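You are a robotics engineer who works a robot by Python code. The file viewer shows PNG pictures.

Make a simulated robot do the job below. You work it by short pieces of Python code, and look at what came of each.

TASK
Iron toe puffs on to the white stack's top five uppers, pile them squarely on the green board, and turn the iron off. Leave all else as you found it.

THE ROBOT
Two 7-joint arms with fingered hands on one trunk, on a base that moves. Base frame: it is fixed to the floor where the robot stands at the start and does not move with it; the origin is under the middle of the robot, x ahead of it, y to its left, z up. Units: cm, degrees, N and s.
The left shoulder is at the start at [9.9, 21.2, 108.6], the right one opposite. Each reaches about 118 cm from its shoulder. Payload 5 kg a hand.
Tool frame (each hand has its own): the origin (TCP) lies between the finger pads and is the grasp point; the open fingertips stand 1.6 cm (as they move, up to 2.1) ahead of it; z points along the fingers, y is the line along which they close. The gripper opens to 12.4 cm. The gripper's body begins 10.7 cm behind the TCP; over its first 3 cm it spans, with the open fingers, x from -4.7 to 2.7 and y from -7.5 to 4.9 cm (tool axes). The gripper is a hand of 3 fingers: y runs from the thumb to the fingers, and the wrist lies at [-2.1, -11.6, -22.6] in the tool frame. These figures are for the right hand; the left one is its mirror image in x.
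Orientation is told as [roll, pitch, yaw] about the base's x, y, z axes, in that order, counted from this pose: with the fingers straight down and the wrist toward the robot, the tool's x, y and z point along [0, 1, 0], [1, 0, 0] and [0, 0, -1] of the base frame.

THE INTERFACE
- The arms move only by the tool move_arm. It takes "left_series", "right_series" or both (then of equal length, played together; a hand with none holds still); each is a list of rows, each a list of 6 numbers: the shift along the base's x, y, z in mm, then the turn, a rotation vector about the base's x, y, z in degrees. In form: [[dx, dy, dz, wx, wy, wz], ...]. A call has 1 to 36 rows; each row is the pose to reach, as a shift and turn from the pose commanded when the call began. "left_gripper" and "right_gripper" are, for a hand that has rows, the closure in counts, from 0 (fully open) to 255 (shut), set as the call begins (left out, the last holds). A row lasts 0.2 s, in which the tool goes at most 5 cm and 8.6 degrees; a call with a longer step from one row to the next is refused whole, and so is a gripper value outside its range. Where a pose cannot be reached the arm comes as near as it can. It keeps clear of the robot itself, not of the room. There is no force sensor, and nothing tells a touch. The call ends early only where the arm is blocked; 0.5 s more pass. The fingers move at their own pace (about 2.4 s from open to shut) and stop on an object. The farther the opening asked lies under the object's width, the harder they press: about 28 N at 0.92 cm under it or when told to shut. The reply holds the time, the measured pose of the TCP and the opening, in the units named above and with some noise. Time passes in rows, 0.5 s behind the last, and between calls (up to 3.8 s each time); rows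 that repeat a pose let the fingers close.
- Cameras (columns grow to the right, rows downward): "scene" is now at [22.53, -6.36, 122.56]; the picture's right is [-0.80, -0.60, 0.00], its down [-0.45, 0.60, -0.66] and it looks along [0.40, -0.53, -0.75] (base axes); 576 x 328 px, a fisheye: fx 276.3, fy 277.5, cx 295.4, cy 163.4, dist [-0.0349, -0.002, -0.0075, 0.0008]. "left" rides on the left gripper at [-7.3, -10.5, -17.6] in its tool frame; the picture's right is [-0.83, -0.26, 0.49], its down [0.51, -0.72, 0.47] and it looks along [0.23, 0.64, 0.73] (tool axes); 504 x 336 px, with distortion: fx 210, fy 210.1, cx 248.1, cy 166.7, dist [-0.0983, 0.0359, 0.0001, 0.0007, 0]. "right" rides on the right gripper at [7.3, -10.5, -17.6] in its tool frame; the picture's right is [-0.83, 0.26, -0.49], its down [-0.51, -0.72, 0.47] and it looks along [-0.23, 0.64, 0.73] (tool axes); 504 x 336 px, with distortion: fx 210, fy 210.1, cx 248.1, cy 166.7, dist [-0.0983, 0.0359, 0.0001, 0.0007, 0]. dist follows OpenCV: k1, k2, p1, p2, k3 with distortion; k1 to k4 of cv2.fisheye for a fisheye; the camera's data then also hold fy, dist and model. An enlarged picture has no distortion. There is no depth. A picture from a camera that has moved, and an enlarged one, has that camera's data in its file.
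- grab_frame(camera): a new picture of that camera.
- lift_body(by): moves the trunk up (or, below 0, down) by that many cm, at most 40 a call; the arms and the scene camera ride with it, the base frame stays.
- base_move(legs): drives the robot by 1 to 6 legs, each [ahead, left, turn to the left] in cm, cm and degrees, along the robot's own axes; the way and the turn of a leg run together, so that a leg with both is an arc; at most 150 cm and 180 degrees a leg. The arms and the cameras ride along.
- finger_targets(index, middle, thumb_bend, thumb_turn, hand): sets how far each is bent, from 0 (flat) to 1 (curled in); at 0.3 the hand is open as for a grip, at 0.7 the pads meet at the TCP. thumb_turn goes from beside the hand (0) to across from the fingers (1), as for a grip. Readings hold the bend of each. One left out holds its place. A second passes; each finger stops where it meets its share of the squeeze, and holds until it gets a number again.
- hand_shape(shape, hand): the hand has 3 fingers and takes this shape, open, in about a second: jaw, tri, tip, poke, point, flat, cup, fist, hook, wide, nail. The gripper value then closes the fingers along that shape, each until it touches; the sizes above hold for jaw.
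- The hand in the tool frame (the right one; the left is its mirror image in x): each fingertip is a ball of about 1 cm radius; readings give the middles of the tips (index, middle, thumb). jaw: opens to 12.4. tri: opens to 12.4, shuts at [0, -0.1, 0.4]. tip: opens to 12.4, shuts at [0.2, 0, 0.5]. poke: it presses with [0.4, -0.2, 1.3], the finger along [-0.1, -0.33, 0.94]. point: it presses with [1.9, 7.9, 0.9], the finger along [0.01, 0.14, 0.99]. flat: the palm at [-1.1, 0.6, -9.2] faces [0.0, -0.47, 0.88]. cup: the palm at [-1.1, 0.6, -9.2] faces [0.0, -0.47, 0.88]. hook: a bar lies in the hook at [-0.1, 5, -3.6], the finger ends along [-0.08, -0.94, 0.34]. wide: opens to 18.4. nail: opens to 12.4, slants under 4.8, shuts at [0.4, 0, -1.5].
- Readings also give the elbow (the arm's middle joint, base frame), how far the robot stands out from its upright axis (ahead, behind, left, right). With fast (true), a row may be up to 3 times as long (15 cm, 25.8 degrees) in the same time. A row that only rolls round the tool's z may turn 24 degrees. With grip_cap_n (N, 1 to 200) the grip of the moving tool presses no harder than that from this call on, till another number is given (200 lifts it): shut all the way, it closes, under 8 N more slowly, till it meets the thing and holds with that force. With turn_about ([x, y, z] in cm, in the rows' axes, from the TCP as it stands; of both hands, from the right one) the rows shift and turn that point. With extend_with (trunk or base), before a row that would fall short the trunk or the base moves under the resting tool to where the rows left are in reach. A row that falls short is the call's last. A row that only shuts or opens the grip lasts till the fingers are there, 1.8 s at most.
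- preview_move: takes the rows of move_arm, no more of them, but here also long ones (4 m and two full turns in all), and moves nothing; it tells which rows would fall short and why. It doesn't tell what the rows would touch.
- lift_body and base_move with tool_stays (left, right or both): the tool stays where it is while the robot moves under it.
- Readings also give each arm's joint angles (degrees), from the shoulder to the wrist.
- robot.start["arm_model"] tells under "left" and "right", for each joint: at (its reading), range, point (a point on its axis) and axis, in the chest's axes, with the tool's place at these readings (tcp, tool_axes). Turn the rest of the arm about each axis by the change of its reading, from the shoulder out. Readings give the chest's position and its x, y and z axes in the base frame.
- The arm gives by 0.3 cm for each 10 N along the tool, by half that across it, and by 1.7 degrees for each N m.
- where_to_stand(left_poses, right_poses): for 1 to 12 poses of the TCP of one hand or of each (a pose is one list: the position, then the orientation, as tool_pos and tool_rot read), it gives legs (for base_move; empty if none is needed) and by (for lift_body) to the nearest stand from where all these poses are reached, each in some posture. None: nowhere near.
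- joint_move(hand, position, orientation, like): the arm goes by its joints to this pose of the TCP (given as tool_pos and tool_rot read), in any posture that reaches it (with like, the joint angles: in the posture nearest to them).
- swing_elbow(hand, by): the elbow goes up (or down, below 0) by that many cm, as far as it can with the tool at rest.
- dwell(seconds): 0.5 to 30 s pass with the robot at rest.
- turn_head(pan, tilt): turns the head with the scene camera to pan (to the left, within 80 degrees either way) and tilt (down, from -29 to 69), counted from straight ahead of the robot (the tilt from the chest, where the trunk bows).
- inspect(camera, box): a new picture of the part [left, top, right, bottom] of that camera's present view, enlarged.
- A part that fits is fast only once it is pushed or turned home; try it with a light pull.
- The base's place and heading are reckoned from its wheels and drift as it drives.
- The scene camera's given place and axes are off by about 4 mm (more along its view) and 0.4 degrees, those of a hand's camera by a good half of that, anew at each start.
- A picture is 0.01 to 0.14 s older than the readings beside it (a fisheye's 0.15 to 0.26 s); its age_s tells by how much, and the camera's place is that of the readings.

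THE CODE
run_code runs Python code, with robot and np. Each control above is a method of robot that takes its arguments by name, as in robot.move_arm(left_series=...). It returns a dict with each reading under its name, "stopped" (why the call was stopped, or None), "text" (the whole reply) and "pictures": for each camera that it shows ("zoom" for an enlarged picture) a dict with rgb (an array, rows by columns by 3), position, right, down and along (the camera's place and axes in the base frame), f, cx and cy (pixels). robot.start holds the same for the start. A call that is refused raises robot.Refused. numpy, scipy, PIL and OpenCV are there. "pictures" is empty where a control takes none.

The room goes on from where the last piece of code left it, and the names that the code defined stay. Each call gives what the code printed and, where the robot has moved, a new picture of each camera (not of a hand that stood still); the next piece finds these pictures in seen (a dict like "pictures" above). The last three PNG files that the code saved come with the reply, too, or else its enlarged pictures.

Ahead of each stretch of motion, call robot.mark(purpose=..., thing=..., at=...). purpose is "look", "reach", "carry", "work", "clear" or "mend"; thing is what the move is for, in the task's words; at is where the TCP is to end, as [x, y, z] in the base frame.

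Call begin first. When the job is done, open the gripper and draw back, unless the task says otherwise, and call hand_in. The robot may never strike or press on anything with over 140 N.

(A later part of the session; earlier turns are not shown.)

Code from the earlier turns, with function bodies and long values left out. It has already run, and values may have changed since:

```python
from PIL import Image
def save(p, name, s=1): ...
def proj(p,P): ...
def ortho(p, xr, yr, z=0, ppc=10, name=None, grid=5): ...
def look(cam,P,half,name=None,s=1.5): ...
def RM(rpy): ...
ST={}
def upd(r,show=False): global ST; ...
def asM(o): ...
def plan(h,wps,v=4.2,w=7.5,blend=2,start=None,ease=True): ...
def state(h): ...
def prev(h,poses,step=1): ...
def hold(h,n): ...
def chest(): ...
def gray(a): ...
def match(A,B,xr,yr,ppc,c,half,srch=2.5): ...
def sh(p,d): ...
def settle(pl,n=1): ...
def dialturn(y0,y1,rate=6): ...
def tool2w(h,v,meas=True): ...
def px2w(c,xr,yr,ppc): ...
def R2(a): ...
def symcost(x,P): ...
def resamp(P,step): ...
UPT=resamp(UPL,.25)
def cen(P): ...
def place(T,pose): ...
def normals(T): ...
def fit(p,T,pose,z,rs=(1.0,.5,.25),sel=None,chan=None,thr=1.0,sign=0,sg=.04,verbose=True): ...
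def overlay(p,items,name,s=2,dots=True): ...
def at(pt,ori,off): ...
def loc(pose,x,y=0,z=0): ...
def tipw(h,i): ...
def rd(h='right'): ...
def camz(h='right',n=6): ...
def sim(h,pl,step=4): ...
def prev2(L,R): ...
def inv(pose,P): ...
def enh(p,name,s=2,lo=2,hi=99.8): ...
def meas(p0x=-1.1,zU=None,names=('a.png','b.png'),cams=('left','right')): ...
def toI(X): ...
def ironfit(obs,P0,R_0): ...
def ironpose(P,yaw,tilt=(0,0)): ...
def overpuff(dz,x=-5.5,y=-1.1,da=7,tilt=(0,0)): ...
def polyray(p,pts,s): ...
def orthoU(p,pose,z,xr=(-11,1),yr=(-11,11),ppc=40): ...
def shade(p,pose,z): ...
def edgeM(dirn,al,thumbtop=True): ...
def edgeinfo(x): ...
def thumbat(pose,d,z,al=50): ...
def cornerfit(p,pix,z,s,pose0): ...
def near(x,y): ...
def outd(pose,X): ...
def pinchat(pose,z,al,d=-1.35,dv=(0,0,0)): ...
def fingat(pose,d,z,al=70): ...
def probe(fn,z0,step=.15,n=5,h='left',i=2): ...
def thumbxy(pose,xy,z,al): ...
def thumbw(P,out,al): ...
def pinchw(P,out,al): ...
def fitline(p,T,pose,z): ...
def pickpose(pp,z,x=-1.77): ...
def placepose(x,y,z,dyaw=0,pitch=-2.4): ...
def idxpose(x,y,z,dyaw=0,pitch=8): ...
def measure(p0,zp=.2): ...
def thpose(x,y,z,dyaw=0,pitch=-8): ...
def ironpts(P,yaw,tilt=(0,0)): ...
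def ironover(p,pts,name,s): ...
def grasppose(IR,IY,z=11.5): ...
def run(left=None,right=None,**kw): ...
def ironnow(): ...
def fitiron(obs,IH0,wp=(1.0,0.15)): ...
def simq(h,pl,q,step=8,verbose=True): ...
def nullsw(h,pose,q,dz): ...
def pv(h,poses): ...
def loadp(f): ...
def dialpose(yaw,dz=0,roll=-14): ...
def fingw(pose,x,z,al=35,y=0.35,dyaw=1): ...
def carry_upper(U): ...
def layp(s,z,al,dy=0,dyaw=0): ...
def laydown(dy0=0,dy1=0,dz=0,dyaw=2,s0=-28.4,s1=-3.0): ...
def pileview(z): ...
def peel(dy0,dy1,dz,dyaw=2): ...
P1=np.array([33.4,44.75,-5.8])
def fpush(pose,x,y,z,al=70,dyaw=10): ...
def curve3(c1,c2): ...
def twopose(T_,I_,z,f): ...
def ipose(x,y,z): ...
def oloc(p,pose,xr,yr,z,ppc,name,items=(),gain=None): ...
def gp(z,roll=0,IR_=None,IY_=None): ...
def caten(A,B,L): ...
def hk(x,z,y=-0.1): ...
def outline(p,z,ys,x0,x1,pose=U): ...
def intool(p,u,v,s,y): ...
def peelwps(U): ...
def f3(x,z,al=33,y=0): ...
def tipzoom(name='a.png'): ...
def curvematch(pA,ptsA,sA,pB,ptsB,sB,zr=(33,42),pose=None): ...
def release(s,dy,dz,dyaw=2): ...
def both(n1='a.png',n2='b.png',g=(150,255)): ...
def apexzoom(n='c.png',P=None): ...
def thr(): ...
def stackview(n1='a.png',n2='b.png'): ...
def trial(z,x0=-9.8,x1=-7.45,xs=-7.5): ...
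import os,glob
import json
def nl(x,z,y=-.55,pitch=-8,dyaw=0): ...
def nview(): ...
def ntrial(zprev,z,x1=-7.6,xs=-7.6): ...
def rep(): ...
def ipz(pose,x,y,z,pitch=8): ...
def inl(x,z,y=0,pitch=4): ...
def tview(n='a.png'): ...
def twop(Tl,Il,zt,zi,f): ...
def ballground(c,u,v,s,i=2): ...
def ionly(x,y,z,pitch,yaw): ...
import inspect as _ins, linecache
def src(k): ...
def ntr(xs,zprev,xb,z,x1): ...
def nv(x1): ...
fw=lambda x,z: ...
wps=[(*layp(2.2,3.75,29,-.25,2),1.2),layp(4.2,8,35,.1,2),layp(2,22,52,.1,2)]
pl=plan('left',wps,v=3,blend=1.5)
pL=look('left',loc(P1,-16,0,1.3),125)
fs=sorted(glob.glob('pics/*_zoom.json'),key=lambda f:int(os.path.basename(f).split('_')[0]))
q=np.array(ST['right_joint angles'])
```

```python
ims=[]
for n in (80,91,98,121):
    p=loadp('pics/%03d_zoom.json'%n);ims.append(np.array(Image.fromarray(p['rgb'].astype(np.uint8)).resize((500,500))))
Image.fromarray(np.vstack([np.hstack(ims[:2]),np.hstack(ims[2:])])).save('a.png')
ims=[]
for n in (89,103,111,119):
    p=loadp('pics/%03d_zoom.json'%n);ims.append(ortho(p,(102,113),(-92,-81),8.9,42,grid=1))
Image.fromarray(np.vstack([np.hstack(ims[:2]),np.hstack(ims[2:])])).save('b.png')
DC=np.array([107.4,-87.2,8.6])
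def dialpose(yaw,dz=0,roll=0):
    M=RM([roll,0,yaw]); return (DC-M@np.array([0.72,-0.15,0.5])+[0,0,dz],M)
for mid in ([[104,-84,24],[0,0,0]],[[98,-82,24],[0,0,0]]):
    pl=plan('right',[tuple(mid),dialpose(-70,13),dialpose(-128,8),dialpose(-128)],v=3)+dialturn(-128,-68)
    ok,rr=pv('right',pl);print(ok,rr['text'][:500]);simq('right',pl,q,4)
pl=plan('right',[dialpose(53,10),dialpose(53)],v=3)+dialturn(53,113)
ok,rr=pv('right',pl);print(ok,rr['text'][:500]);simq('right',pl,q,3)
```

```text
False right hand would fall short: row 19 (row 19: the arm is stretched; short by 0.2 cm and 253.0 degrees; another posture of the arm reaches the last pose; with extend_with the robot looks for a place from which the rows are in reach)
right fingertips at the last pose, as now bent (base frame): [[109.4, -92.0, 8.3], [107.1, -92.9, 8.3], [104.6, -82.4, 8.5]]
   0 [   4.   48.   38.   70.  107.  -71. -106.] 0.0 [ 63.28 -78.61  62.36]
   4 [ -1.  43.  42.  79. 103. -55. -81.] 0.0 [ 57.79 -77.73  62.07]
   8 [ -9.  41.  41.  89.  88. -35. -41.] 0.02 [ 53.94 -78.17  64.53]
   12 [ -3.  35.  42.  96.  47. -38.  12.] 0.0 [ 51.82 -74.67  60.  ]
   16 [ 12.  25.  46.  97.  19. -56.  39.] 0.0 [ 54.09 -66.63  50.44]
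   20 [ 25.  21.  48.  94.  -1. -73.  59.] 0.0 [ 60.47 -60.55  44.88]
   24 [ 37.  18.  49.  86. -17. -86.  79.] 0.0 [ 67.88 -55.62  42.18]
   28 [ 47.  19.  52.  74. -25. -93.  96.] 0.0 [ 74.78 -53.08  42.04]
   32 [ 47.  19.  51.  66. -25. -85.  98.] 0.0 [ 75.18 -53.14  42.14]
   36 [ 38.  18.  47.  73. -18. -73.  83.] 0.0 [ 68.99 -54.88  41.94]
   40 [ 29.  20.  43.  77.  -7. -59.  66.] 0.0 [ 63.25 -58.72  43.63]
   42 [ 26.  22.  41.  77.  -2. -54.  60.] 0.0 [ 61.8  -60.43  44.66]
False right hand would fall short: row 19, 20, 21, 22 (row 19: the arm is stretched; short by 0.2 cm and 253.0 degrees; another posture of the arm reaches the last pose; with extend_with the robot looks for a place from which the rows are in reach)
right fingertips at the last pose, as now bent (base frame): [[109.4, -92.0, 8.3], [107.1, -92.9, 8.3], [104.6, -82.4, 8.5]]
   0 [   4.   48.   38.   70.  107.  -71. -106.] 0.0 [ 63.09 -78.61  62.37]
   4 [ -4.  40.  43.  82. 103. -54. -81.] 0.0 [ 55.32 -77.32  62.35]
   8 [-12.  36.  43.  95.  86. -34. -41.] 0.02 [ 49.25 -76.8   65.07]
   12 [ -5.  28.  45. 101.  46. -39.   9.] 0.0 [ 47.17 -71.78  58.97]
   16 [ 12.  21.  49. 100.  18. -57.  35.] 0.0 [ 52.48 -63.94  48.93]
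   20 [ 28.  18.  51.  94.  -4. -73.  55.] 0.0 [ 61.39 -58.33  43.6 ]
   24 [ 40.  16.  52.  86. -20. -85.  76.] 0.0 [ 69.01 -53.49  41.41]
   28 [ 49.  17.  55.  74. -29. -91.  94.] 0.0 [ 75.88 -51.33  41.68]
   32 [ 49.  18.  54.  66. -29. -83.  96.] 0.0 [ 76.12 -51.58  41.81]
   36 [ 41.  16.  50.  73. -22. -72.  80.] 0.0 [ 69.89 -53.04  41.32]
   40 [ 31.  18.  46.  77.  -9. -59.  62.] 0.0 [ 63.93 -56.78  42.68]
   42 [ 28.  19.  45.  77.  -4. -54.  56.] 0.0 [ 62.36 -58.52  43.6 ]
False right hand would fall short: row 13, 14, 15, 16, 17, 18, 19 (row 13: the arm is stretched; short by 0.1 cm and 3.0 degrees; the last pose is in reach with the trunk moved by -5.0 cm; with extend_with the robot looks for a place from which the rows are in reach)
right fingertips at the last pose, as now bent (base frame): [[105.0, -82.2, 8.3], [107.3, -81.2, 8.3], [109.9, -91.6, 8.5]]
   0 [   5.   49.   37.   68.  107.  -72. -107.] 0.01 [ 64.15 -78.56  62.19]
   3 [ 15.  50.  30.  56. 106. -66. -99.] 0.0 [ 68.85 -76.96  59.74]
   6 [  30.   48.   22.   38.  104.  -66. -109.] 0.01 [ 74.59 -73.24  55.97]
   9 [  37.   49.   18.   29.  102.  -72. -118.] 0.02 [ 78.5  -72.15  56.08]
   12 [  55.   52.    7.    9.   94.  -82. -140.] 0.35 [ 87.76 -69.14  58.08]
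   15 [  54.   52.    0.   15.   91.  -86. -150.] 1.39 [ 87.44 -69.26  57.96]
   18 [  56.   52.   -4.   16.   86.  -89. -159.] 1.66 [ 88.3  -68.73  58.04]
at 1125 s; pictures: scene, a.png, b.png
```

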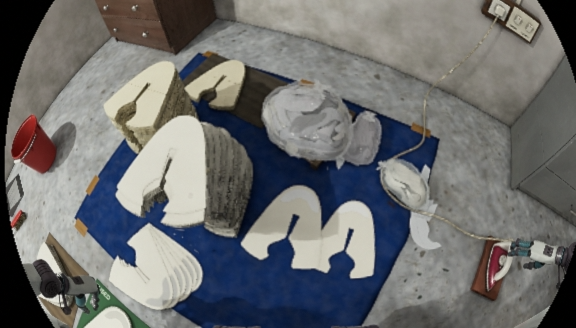

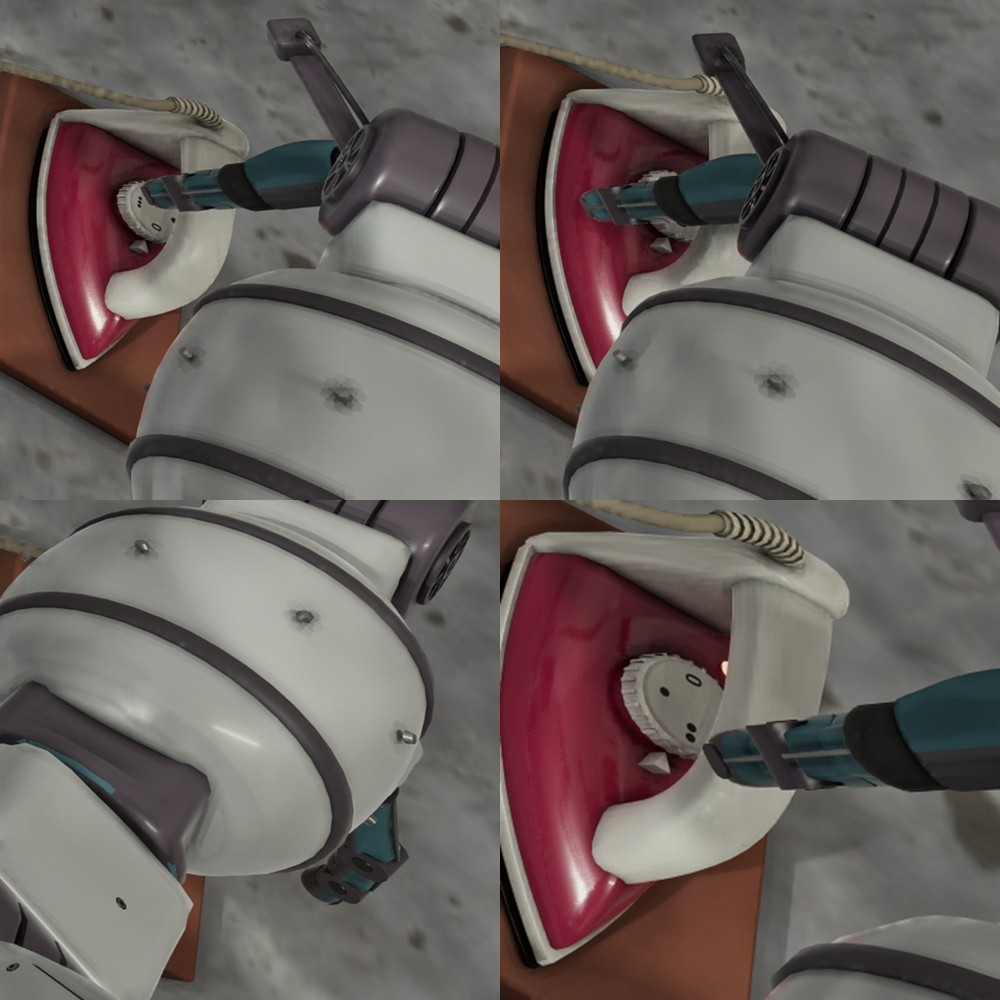

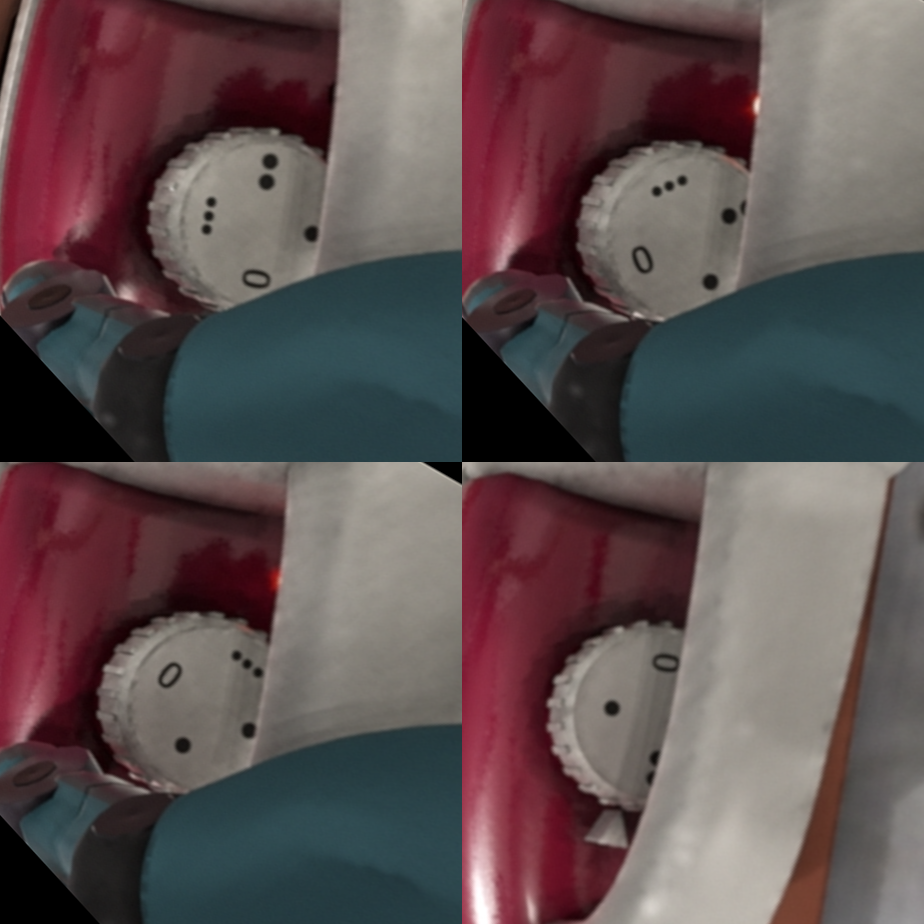

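```python
DC=np.array([107.45,-87.5,8.6])
robot.mark(purpose="reach",thing="iron's dial",at=list(map(float,dialpose(-134)[0])))
pl=plan('right',[([104.5,-85,22.5],[0,0,0]),dialpose(-78,9.5)],v=3,w=8)
ok,rr=pv('right',pl);print(ok,len(pl),rr['text'][:300]);assert ok
r=run(right=pl,quiet=True)
r=upd(robot.finger_targets(index=0.48,middle=0.12,thumb_bend=0.47,hand='right'));print(rd(),ST['right_fingertips'],ST['right_joint angles'])
z=look('right',DC,45,'a.png',1.8)
ortho(z,(102,113),(-92,-81),8.9,70,'b.png',grid=1)
pl=plan('right',[dialpose(-112,5.5),dialpose(-134,1.5),(*dialpose(-134),1.0)],v=2,w=7,blend=1.5)
ok,rr=pv('right',pl+dialturn(-134,-76));print(ok,rr['text'][:300])
```

```text
True 21 every row is in reach
right fingertips at the last pose, as now bent (base frame): [[108.5, -92.6, 17.8], [106.1, -93.1, 17.8], [105.5, -82.4, 18.0]]
tcp [106.61, -87.66, 18.21] cmdz 18.60 rot [0.1, -0.2, -78.2] | idx [108.44 -91.78  17.76] th [105.79 -83.07  17.83] | tips [0.95, 4.41, 0.47] [0.13, -4.66, 0.36] w 7.58 [[0.95, 4.41, 0.47], [-1.47, 10.14, -0.3], [0.13, -4.66, 0.36]] [29.8, 17.5, 50.0, 89.5, -7.0, -70.1, 58.8]
True every row is in reach
right fingertips at the last pose, as now bent (base frame): [[108.5, -91.7, 8.3], [107.6, -97.8, 9.1], [105.6, -83.1, 8.5]]
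at 1131 s; pictures: scene, right, a.png, b.png
```

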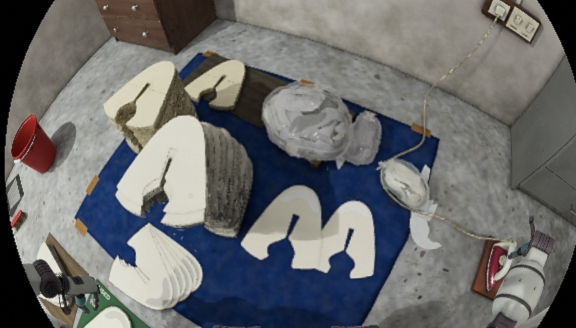

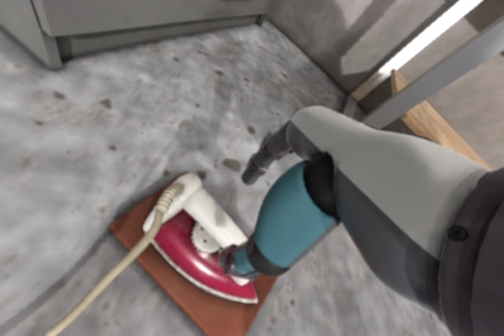

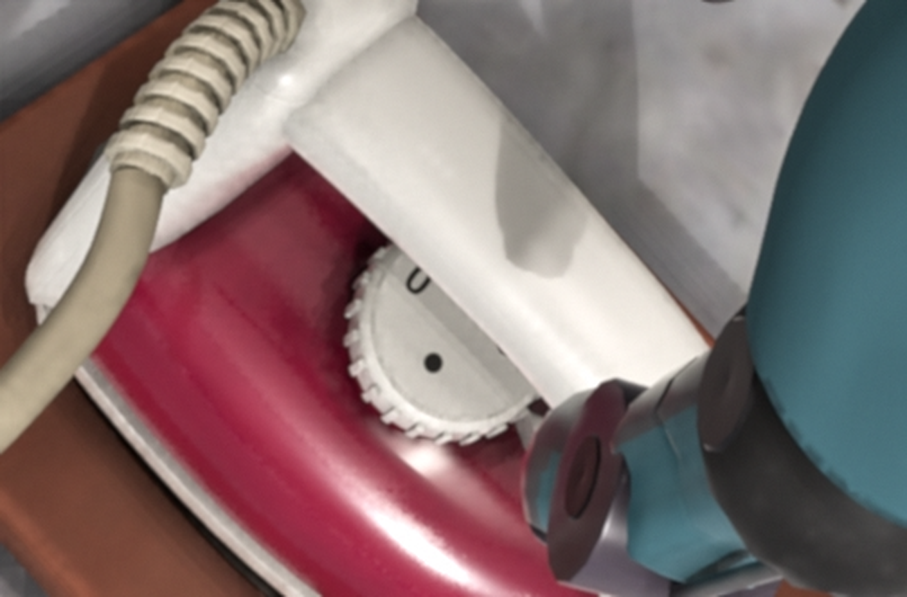

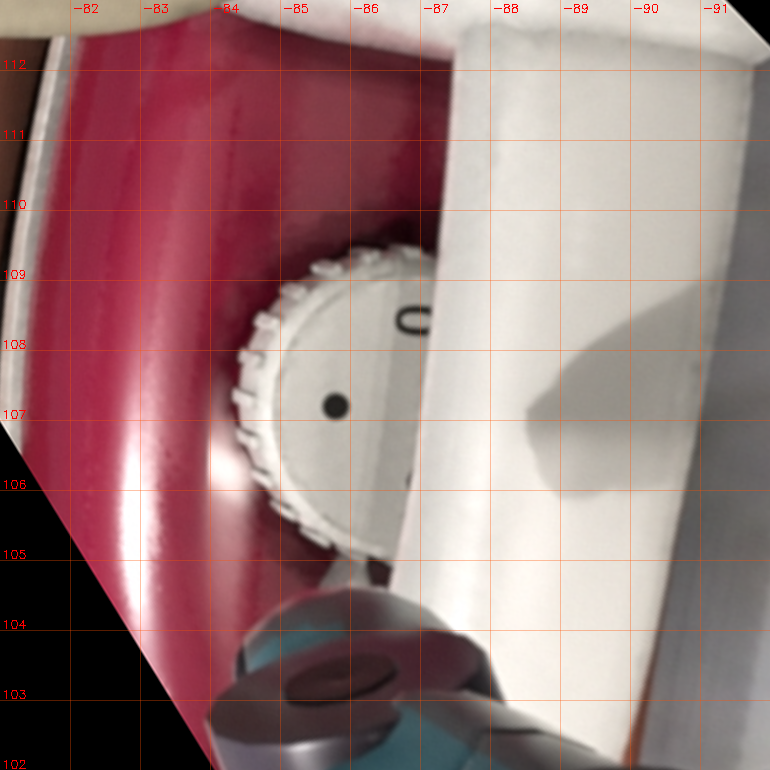

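```python
DC=np.array([107.5,-87.3,8.6])
pl=plan('right',[dialpose(-108,5.5),dialpose(-131,1.5),(*dialpose(-131),1.0)],v=2,w=7,blend=1.5)
ok,rr=pv('right',pl+dialturn(-131,-72));assert ok
r=run(right=pl,quiet=True);print(rd())
robot.mark(purpose="work",thing="iron's dial",at=list(map(float,dialpose(-72)[0])))
r=upd(robot.finger_targets(index=0.61,thumb_bend=0.61,hand='right'));print(rd(),ST['right_bend'])
r=run(right=dialturn(-131,-72),quiet=True);print(rd())
z=look('right',DC,60,'a.png',1.8)
ortho(z,(102,113),(-92,-81),8.9,70,'b.png',grid=1)
s=look('scene',[106,-87,6],26,'c.png',1.2)
```

```text
tcp [106.77, -86.74, 8.99] cmdz 9.10 rot [0.4, -0.2, -131.0] | idx [104.6  -90.69   8.54] th [109.93 -83.31   8.61] | tips [0.95, 4.41, 0.47] [0.13, -4.66, 0.36] w 7.57
tcp [106.72, -86.72, 8.99] cmdz 9.10 rot [0.4, -0.3, -131.0] | idx [105.45 -89.44   8.44] th [109.02 -84.88   8.54] | tips [0.82, 2.88, 0.57] [0.52, -2.9, 0.44] w 4.39 [0.56, 0.12, 0.46, 0.98]
tcp [106.62, -87.65, 8.97] cmdz 9.10 rot [0.2, -0.4, -72.3] | idx [108.28 -90.15   8.42] th [106.31 -84.61   8.46] | tips [0.82, 2.88, 0.57] [0.63, -2.99, 0.49] w 4.39
at 1137 s; pictures: scene, right, a.png, b.png, c.png
```

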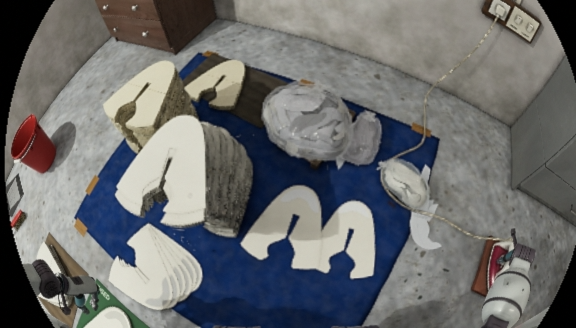

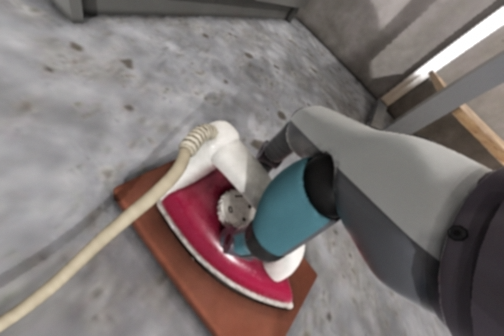

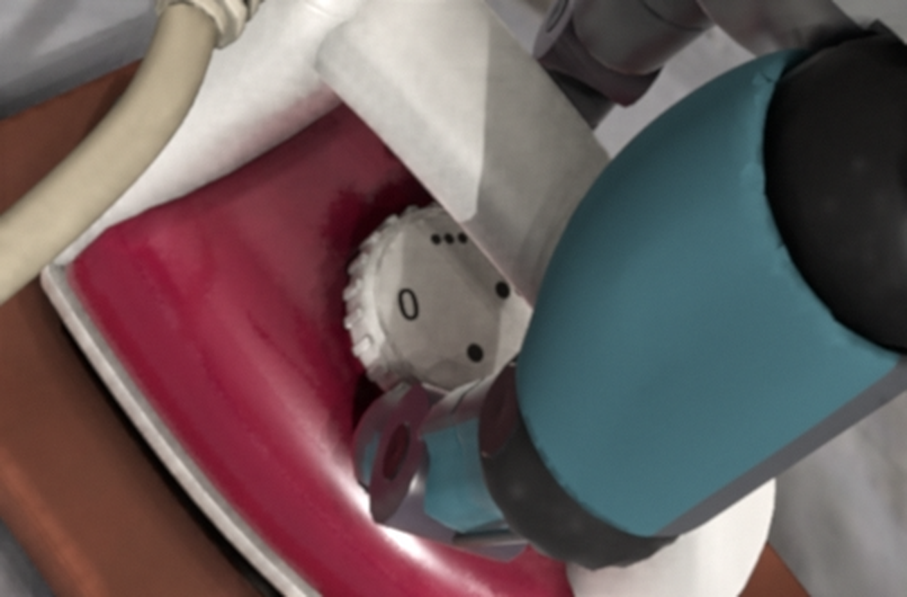

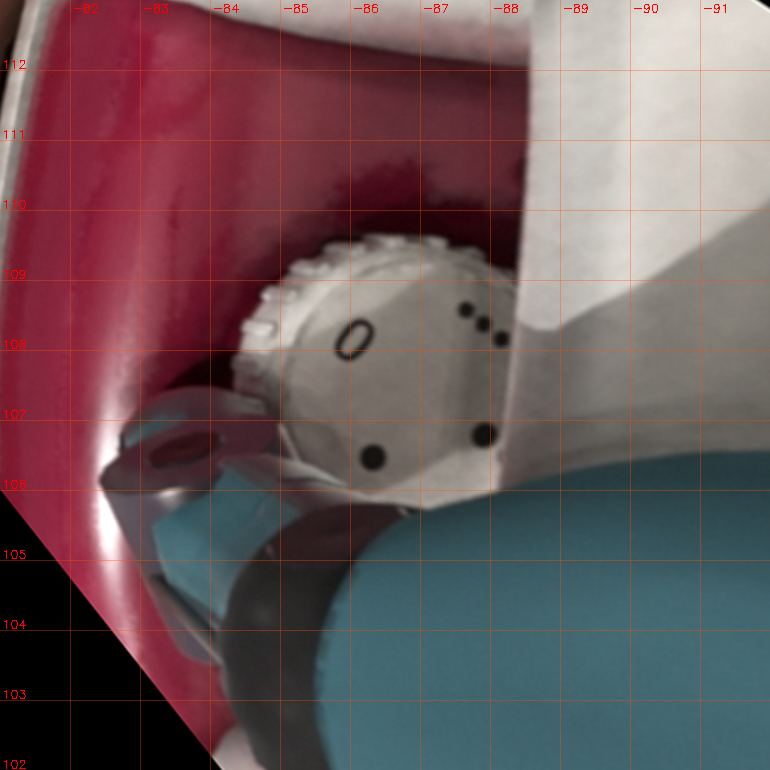

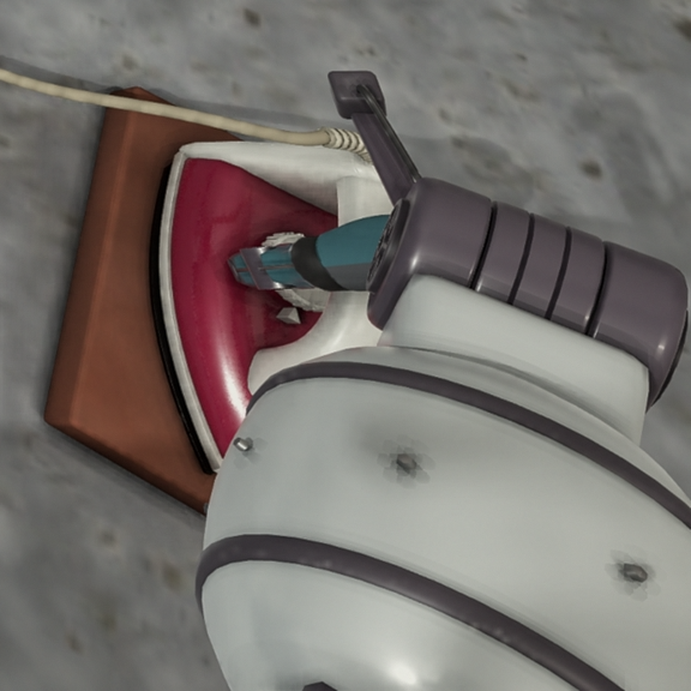

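```python
r=upd(robot.finger_targets(index=0.49,thumb_bend=0.47,hand='right'))
r=run(right=dialturn(-72,-133,6.8),quiet=True)
r=upd(robot.finger_targets(index=0.61,thumb_bend=0.61,hand='right'));print(rd(),ST['right_bend'])
r=run(right=dialturn(-133,-69),quiet=True);print(rd())
z=look('right',DC,60,'a.png',1.8)
ortho(z,(102,113),(-92,-81),8.9,70,'b.png',grid=1)
s=look('scene',[106,-87,6],26,'c.png',1.2)
```

```text
tcp [106.86, -86.73, 8.94] cmdz 9.10 rot [0.3, 0.0, -133.1] | idx [105.5  -89.49   8.31] th [109.24 -84.93   8.42] | tips [0.89, 2.94, 0.63] [0.5, -2.94, 0.52] w 4.40 [0.56, 0.12, 0.44, 0.98]
tcp [106.62, -87.47, 8.91] cmdz 9.10 rot [0.0, -0.6, -69.5] | idx [108.39 -90.02   8.32] th [106.24 -84.47   8.4 ] | tips [0.77, 3.0, 0.62] [0.69, -2.95, 0.48] w 4.39
at 1145 s; pictures: scene, a.png, b.png, c.png
```

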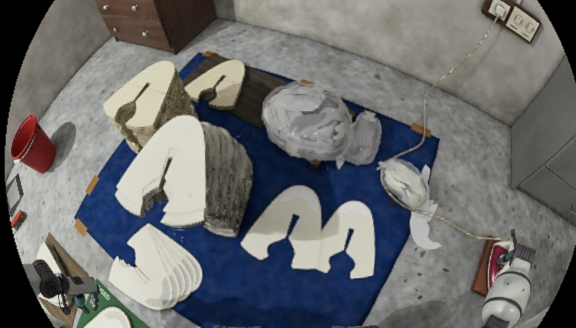

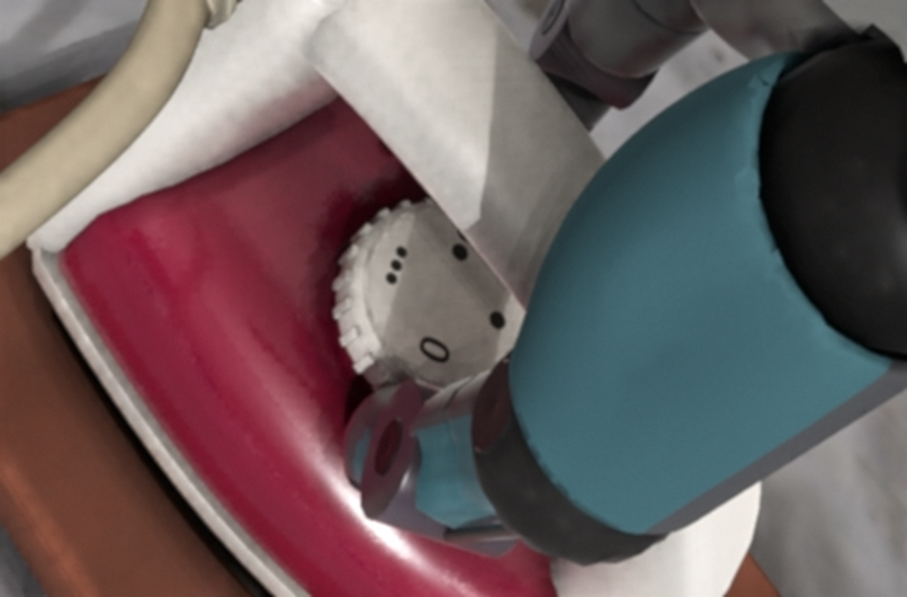

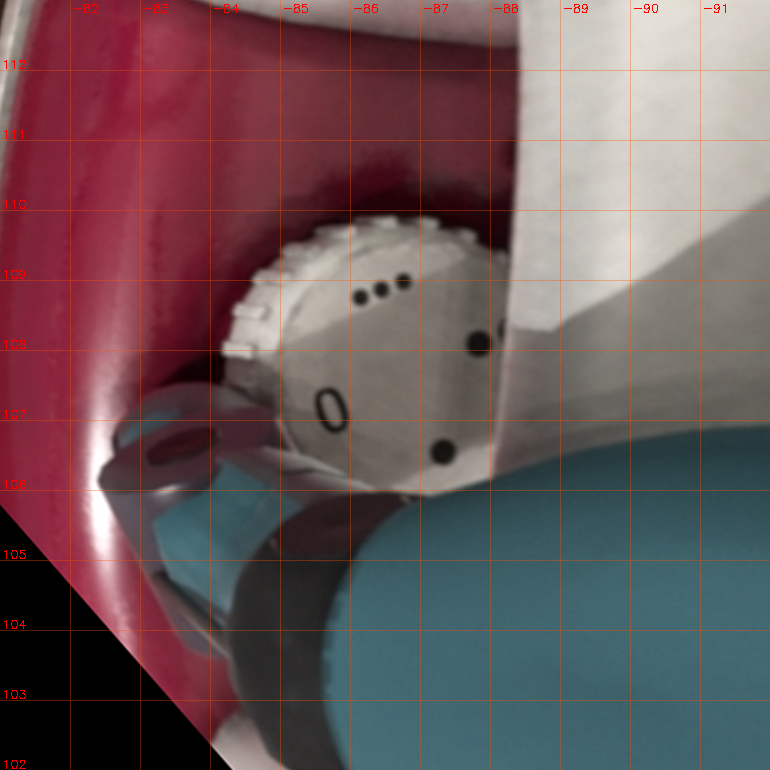

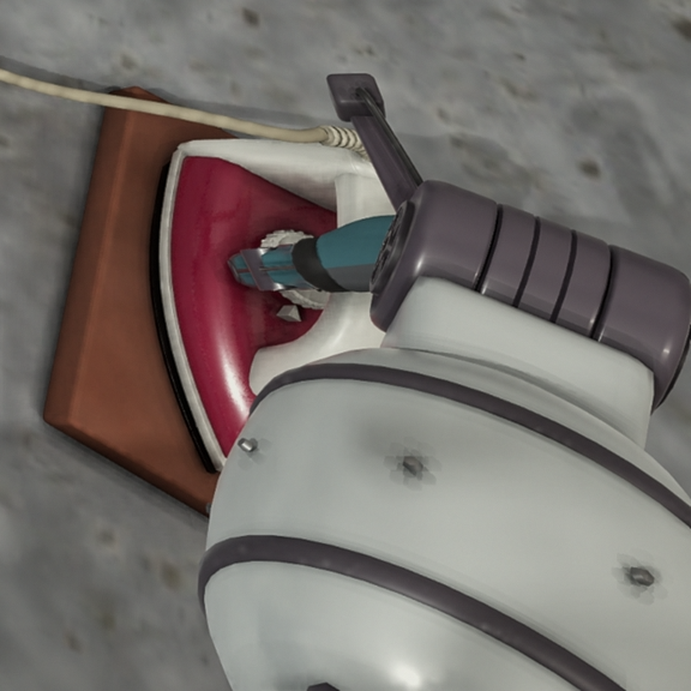

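```python
r=upd(robot.finger_targets(index=0.49,thumb_bend=0.47,hand='right'))
r=run(right=dialturn(-69,-133,6.8),quiet=True)
r=upd(robot.finger_targets(index=0.61,thumb_bend=0.61,hand='right'));print(rd(),ST['right_bend'])
r=run(right=dialturn(-133,-68),quiet=True);print(rd())
z=look('right',DC,60,'a.png',1.8)
ortho(z,(102,113),(-92,-81),8.9,70,'b.png',grid=1)
s=look('scene',[106,-87,6],14,'c.png',1.2)
```

```text
tcp [106.81, -86.65, 8.81] cmdz 9.10 rot [0.2, 0.0, -133.1] | idx [105.46 -89.36   8.18] th [109.28 -84.91   8.26] | tips [0.86, 2.9, 0.63] [0.61, -2.96, 0.55] w 4.35 [0.57, 0.12, 0.45, 0.98]
tcp [106.66, -87.5, 8.93] cmdz 9.10 rot [-0.1, -0.5, -68.2] | idx [108.6  -90.08   8.29] th [106.32 -84.77   8.4 ] | tips [0.84, 3.11, 0.67] [0.7, -2.67, 0.51] w 4.34
at 1152 s; pictures: scene, a.png, b.png, c.png
```

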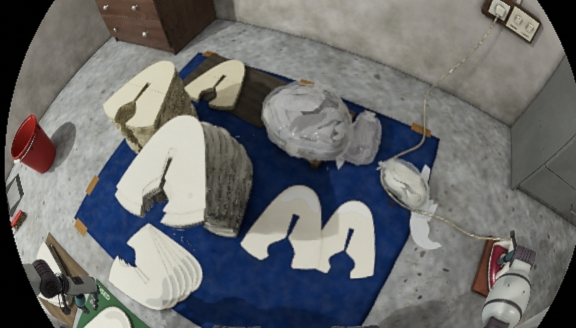

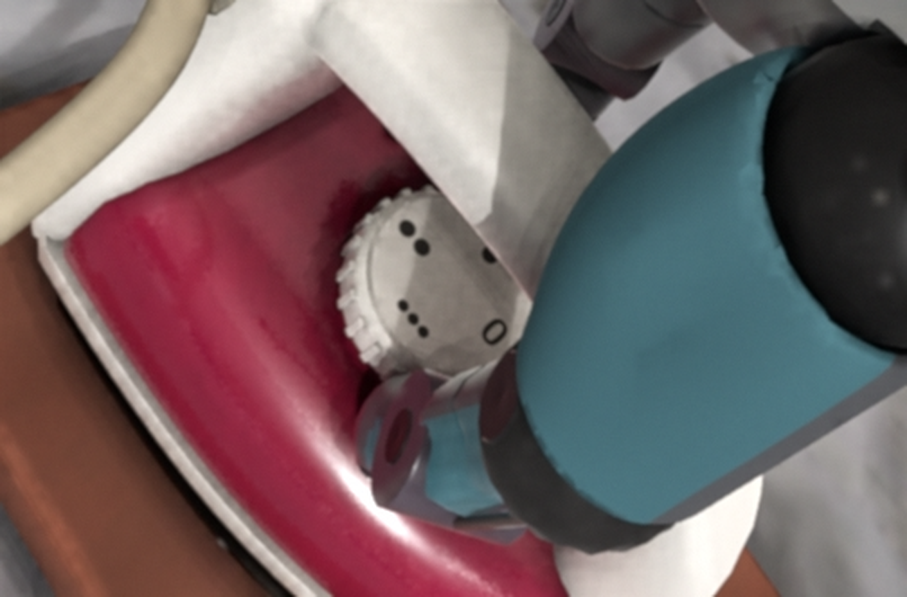

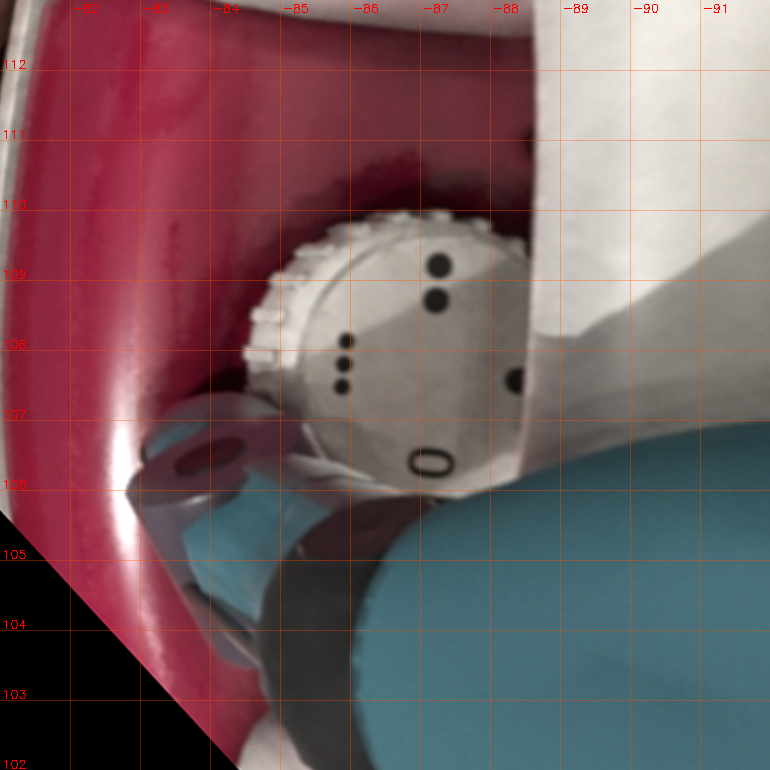

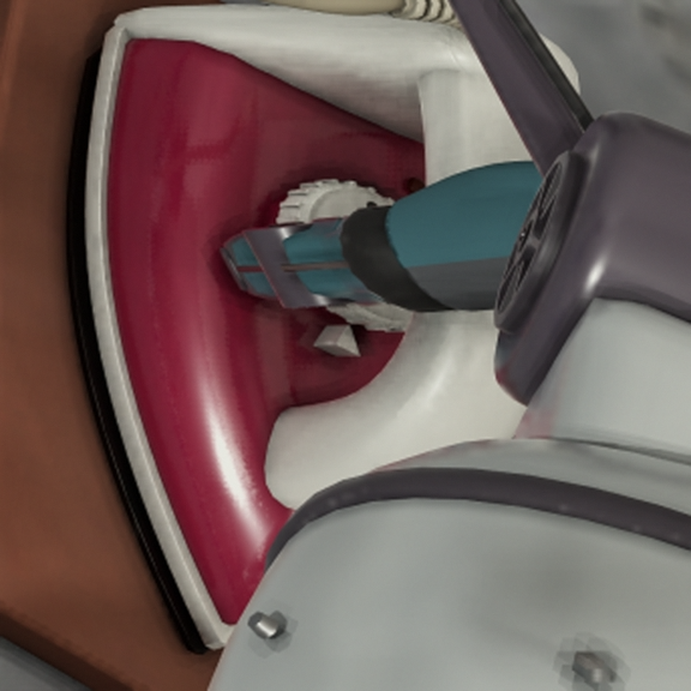

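```python
ref=loadp('pics/059_scene.json')
now=robot.grab_frame(camera='scene')['pictures']['scene']
A=ortho(ref,(95,175),(-70,5),z=4,ppc=9);B=ortho(now,(95,175),(-70,5),z=4,ppc=9)
Image.fromarray(np.hstack([A,B])).save('a.png')
zb_=look('scene',[130,-33,3],45,'b.png',1.5)
for f in fs[:34]:
    p=loadp(f);uv=proj(p,np.array([134,-31,3.]))[0];d=np.array(p['along'])@(np.array([134,-31,3.])-p['position'])
    if d>0 and 0<uv[0]<p['rgb'].shape[1] and 0<uv[1]<p['rgb'].shape[0]: print(f,np.round(p['position'],1),round(p['f']),uv.round(0))
print(sorted(glob.glob('pics/0[0-6]*_*.json'))[:80])
```

```text
pics/002_zoom.json [ 22.5  -6.4 122.6] 134 [220. 301.]
pics/004_zoom.json [ 68.6 -17.9 115.3] 302 [334.  69.]
pics/012_zoom.json [ 24.5   0.6 121.1] 1016 [386. 233.]
pics/013_zoom.json [ 24.5   0.6 121.1] 205 [385. 221.]
['pics/000_left.json', 'pics/000_right.json', 'pics/000_scene.json', 'pics/001_left.json', 'pics/001_right.json', 'pics/001_scene.json', 'pics/002_zoom.json', 'pics/003_zoom.json', 'pics/004_zoom.json', 'pics/006_left.json', 'pics/006_right.json', 'pics/006_scene.json', 'pics/007_zoom.json', 'pics/008_zoom.json', 'pics/009_zoom.json', 'pics/010_zoom.json', 'pics/011_zoom.json', 'pics/012_zoom.json', 'pics/013_zoom.json', 'pics/014_zoom.json', 'pics/015_zoom.json', 'pics/016_zoom.json', 'pics/017_zoom.json', 'pics/018_zoom.json', 'pics/019_zoom.json', 'pics/020_zoom.json', 'pics/021_zoom.json', 'pics/022_zoom.json', 'pics/023_zoom.json', 'pics/024_zoom.json', 'pics/025_zoom.json', 'pics/026_zoom.json', 'pics/027_zoom.json', 'pics/028_zoom.json', 'pics/029_zoom.json', 'pics/030_zoom.json', 'pics/039_left.json', 'pics/039_right.json', 'pics/039_scene.json', 'pics/041_left.json', 'pics/041_right.json', 'pics/041_scene.json', 'pics/042_zoom.json', 'pics/044_scene.json',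 'pics/045_zoom.json', 'pics/046_left.json', 'pics/046_right.json', 'pics/046_scene.json', 'pics/047_scene.json', 'pics/048_zoom.json', 'pics/049_scene.json', 'pics/050_zoom.json', 'pics/052_scene.json', 'pics/053_zoom.json', 'pics/054_scene.json', 'pics/055_zoom.json', 'pics/056_left.json', 'pics/056_right.json', 'pics/056_scene.json', 'pics/059_left.json', 'pics/059_right.json', 'pics/059_scene.json', 'pics/060_scene.json', 'pics/061_zoom.json', 'pics/064_right.json', 'pics/065_zoom.json', 'pics/066_scene.json', 'pics/067_zoom.json', 'pics/068_left.json', 'pics/068_right.json', 'pics/068_scene.json', 'pics/069_zoom.json']
at 1152 s; pictures: a.png, b.png
```

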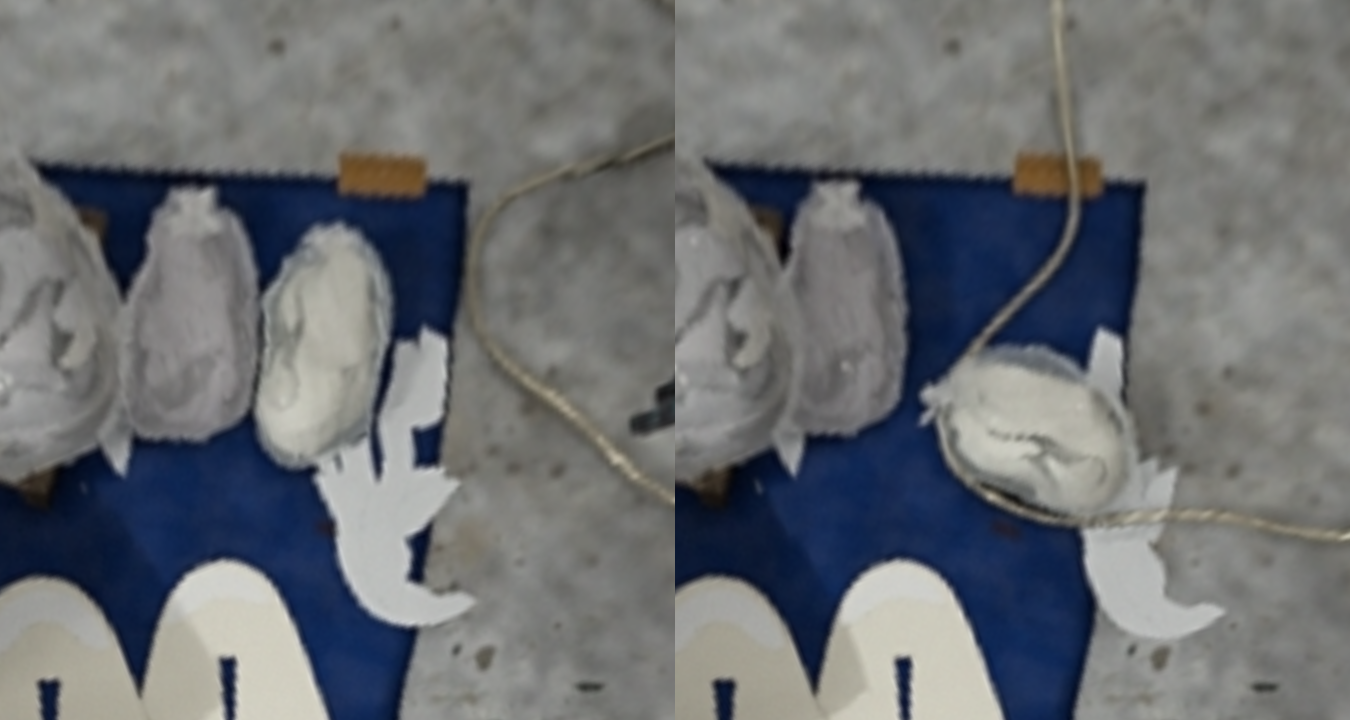

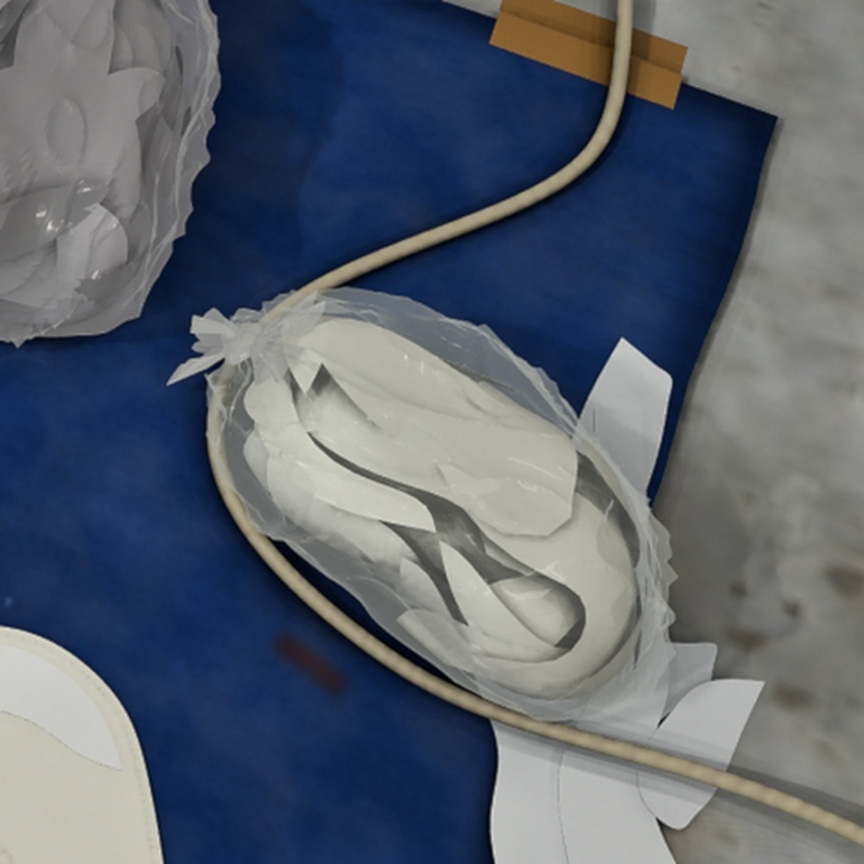

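```python
p12=loadp('pics/012_zoom.json');save(p12,'a.png',1.6)
p4=loadp('pics/004_zoom.json')
print(p12['rgb'].shape)
zw=look('scene',[135,-27,3],62,'b.png',1.5)
A=ortho(p12,(100,160),(-60,0),z=4,ppc=11);B=ortho(zw,(100,160),(-60,0),z=4,ppc=11)
Image.fromarray(np.hstack([A,B])).save('c.png')
```

```text
(576, 576, 3)
at 1152 s; pictures: a.png, b.png, c.png
```

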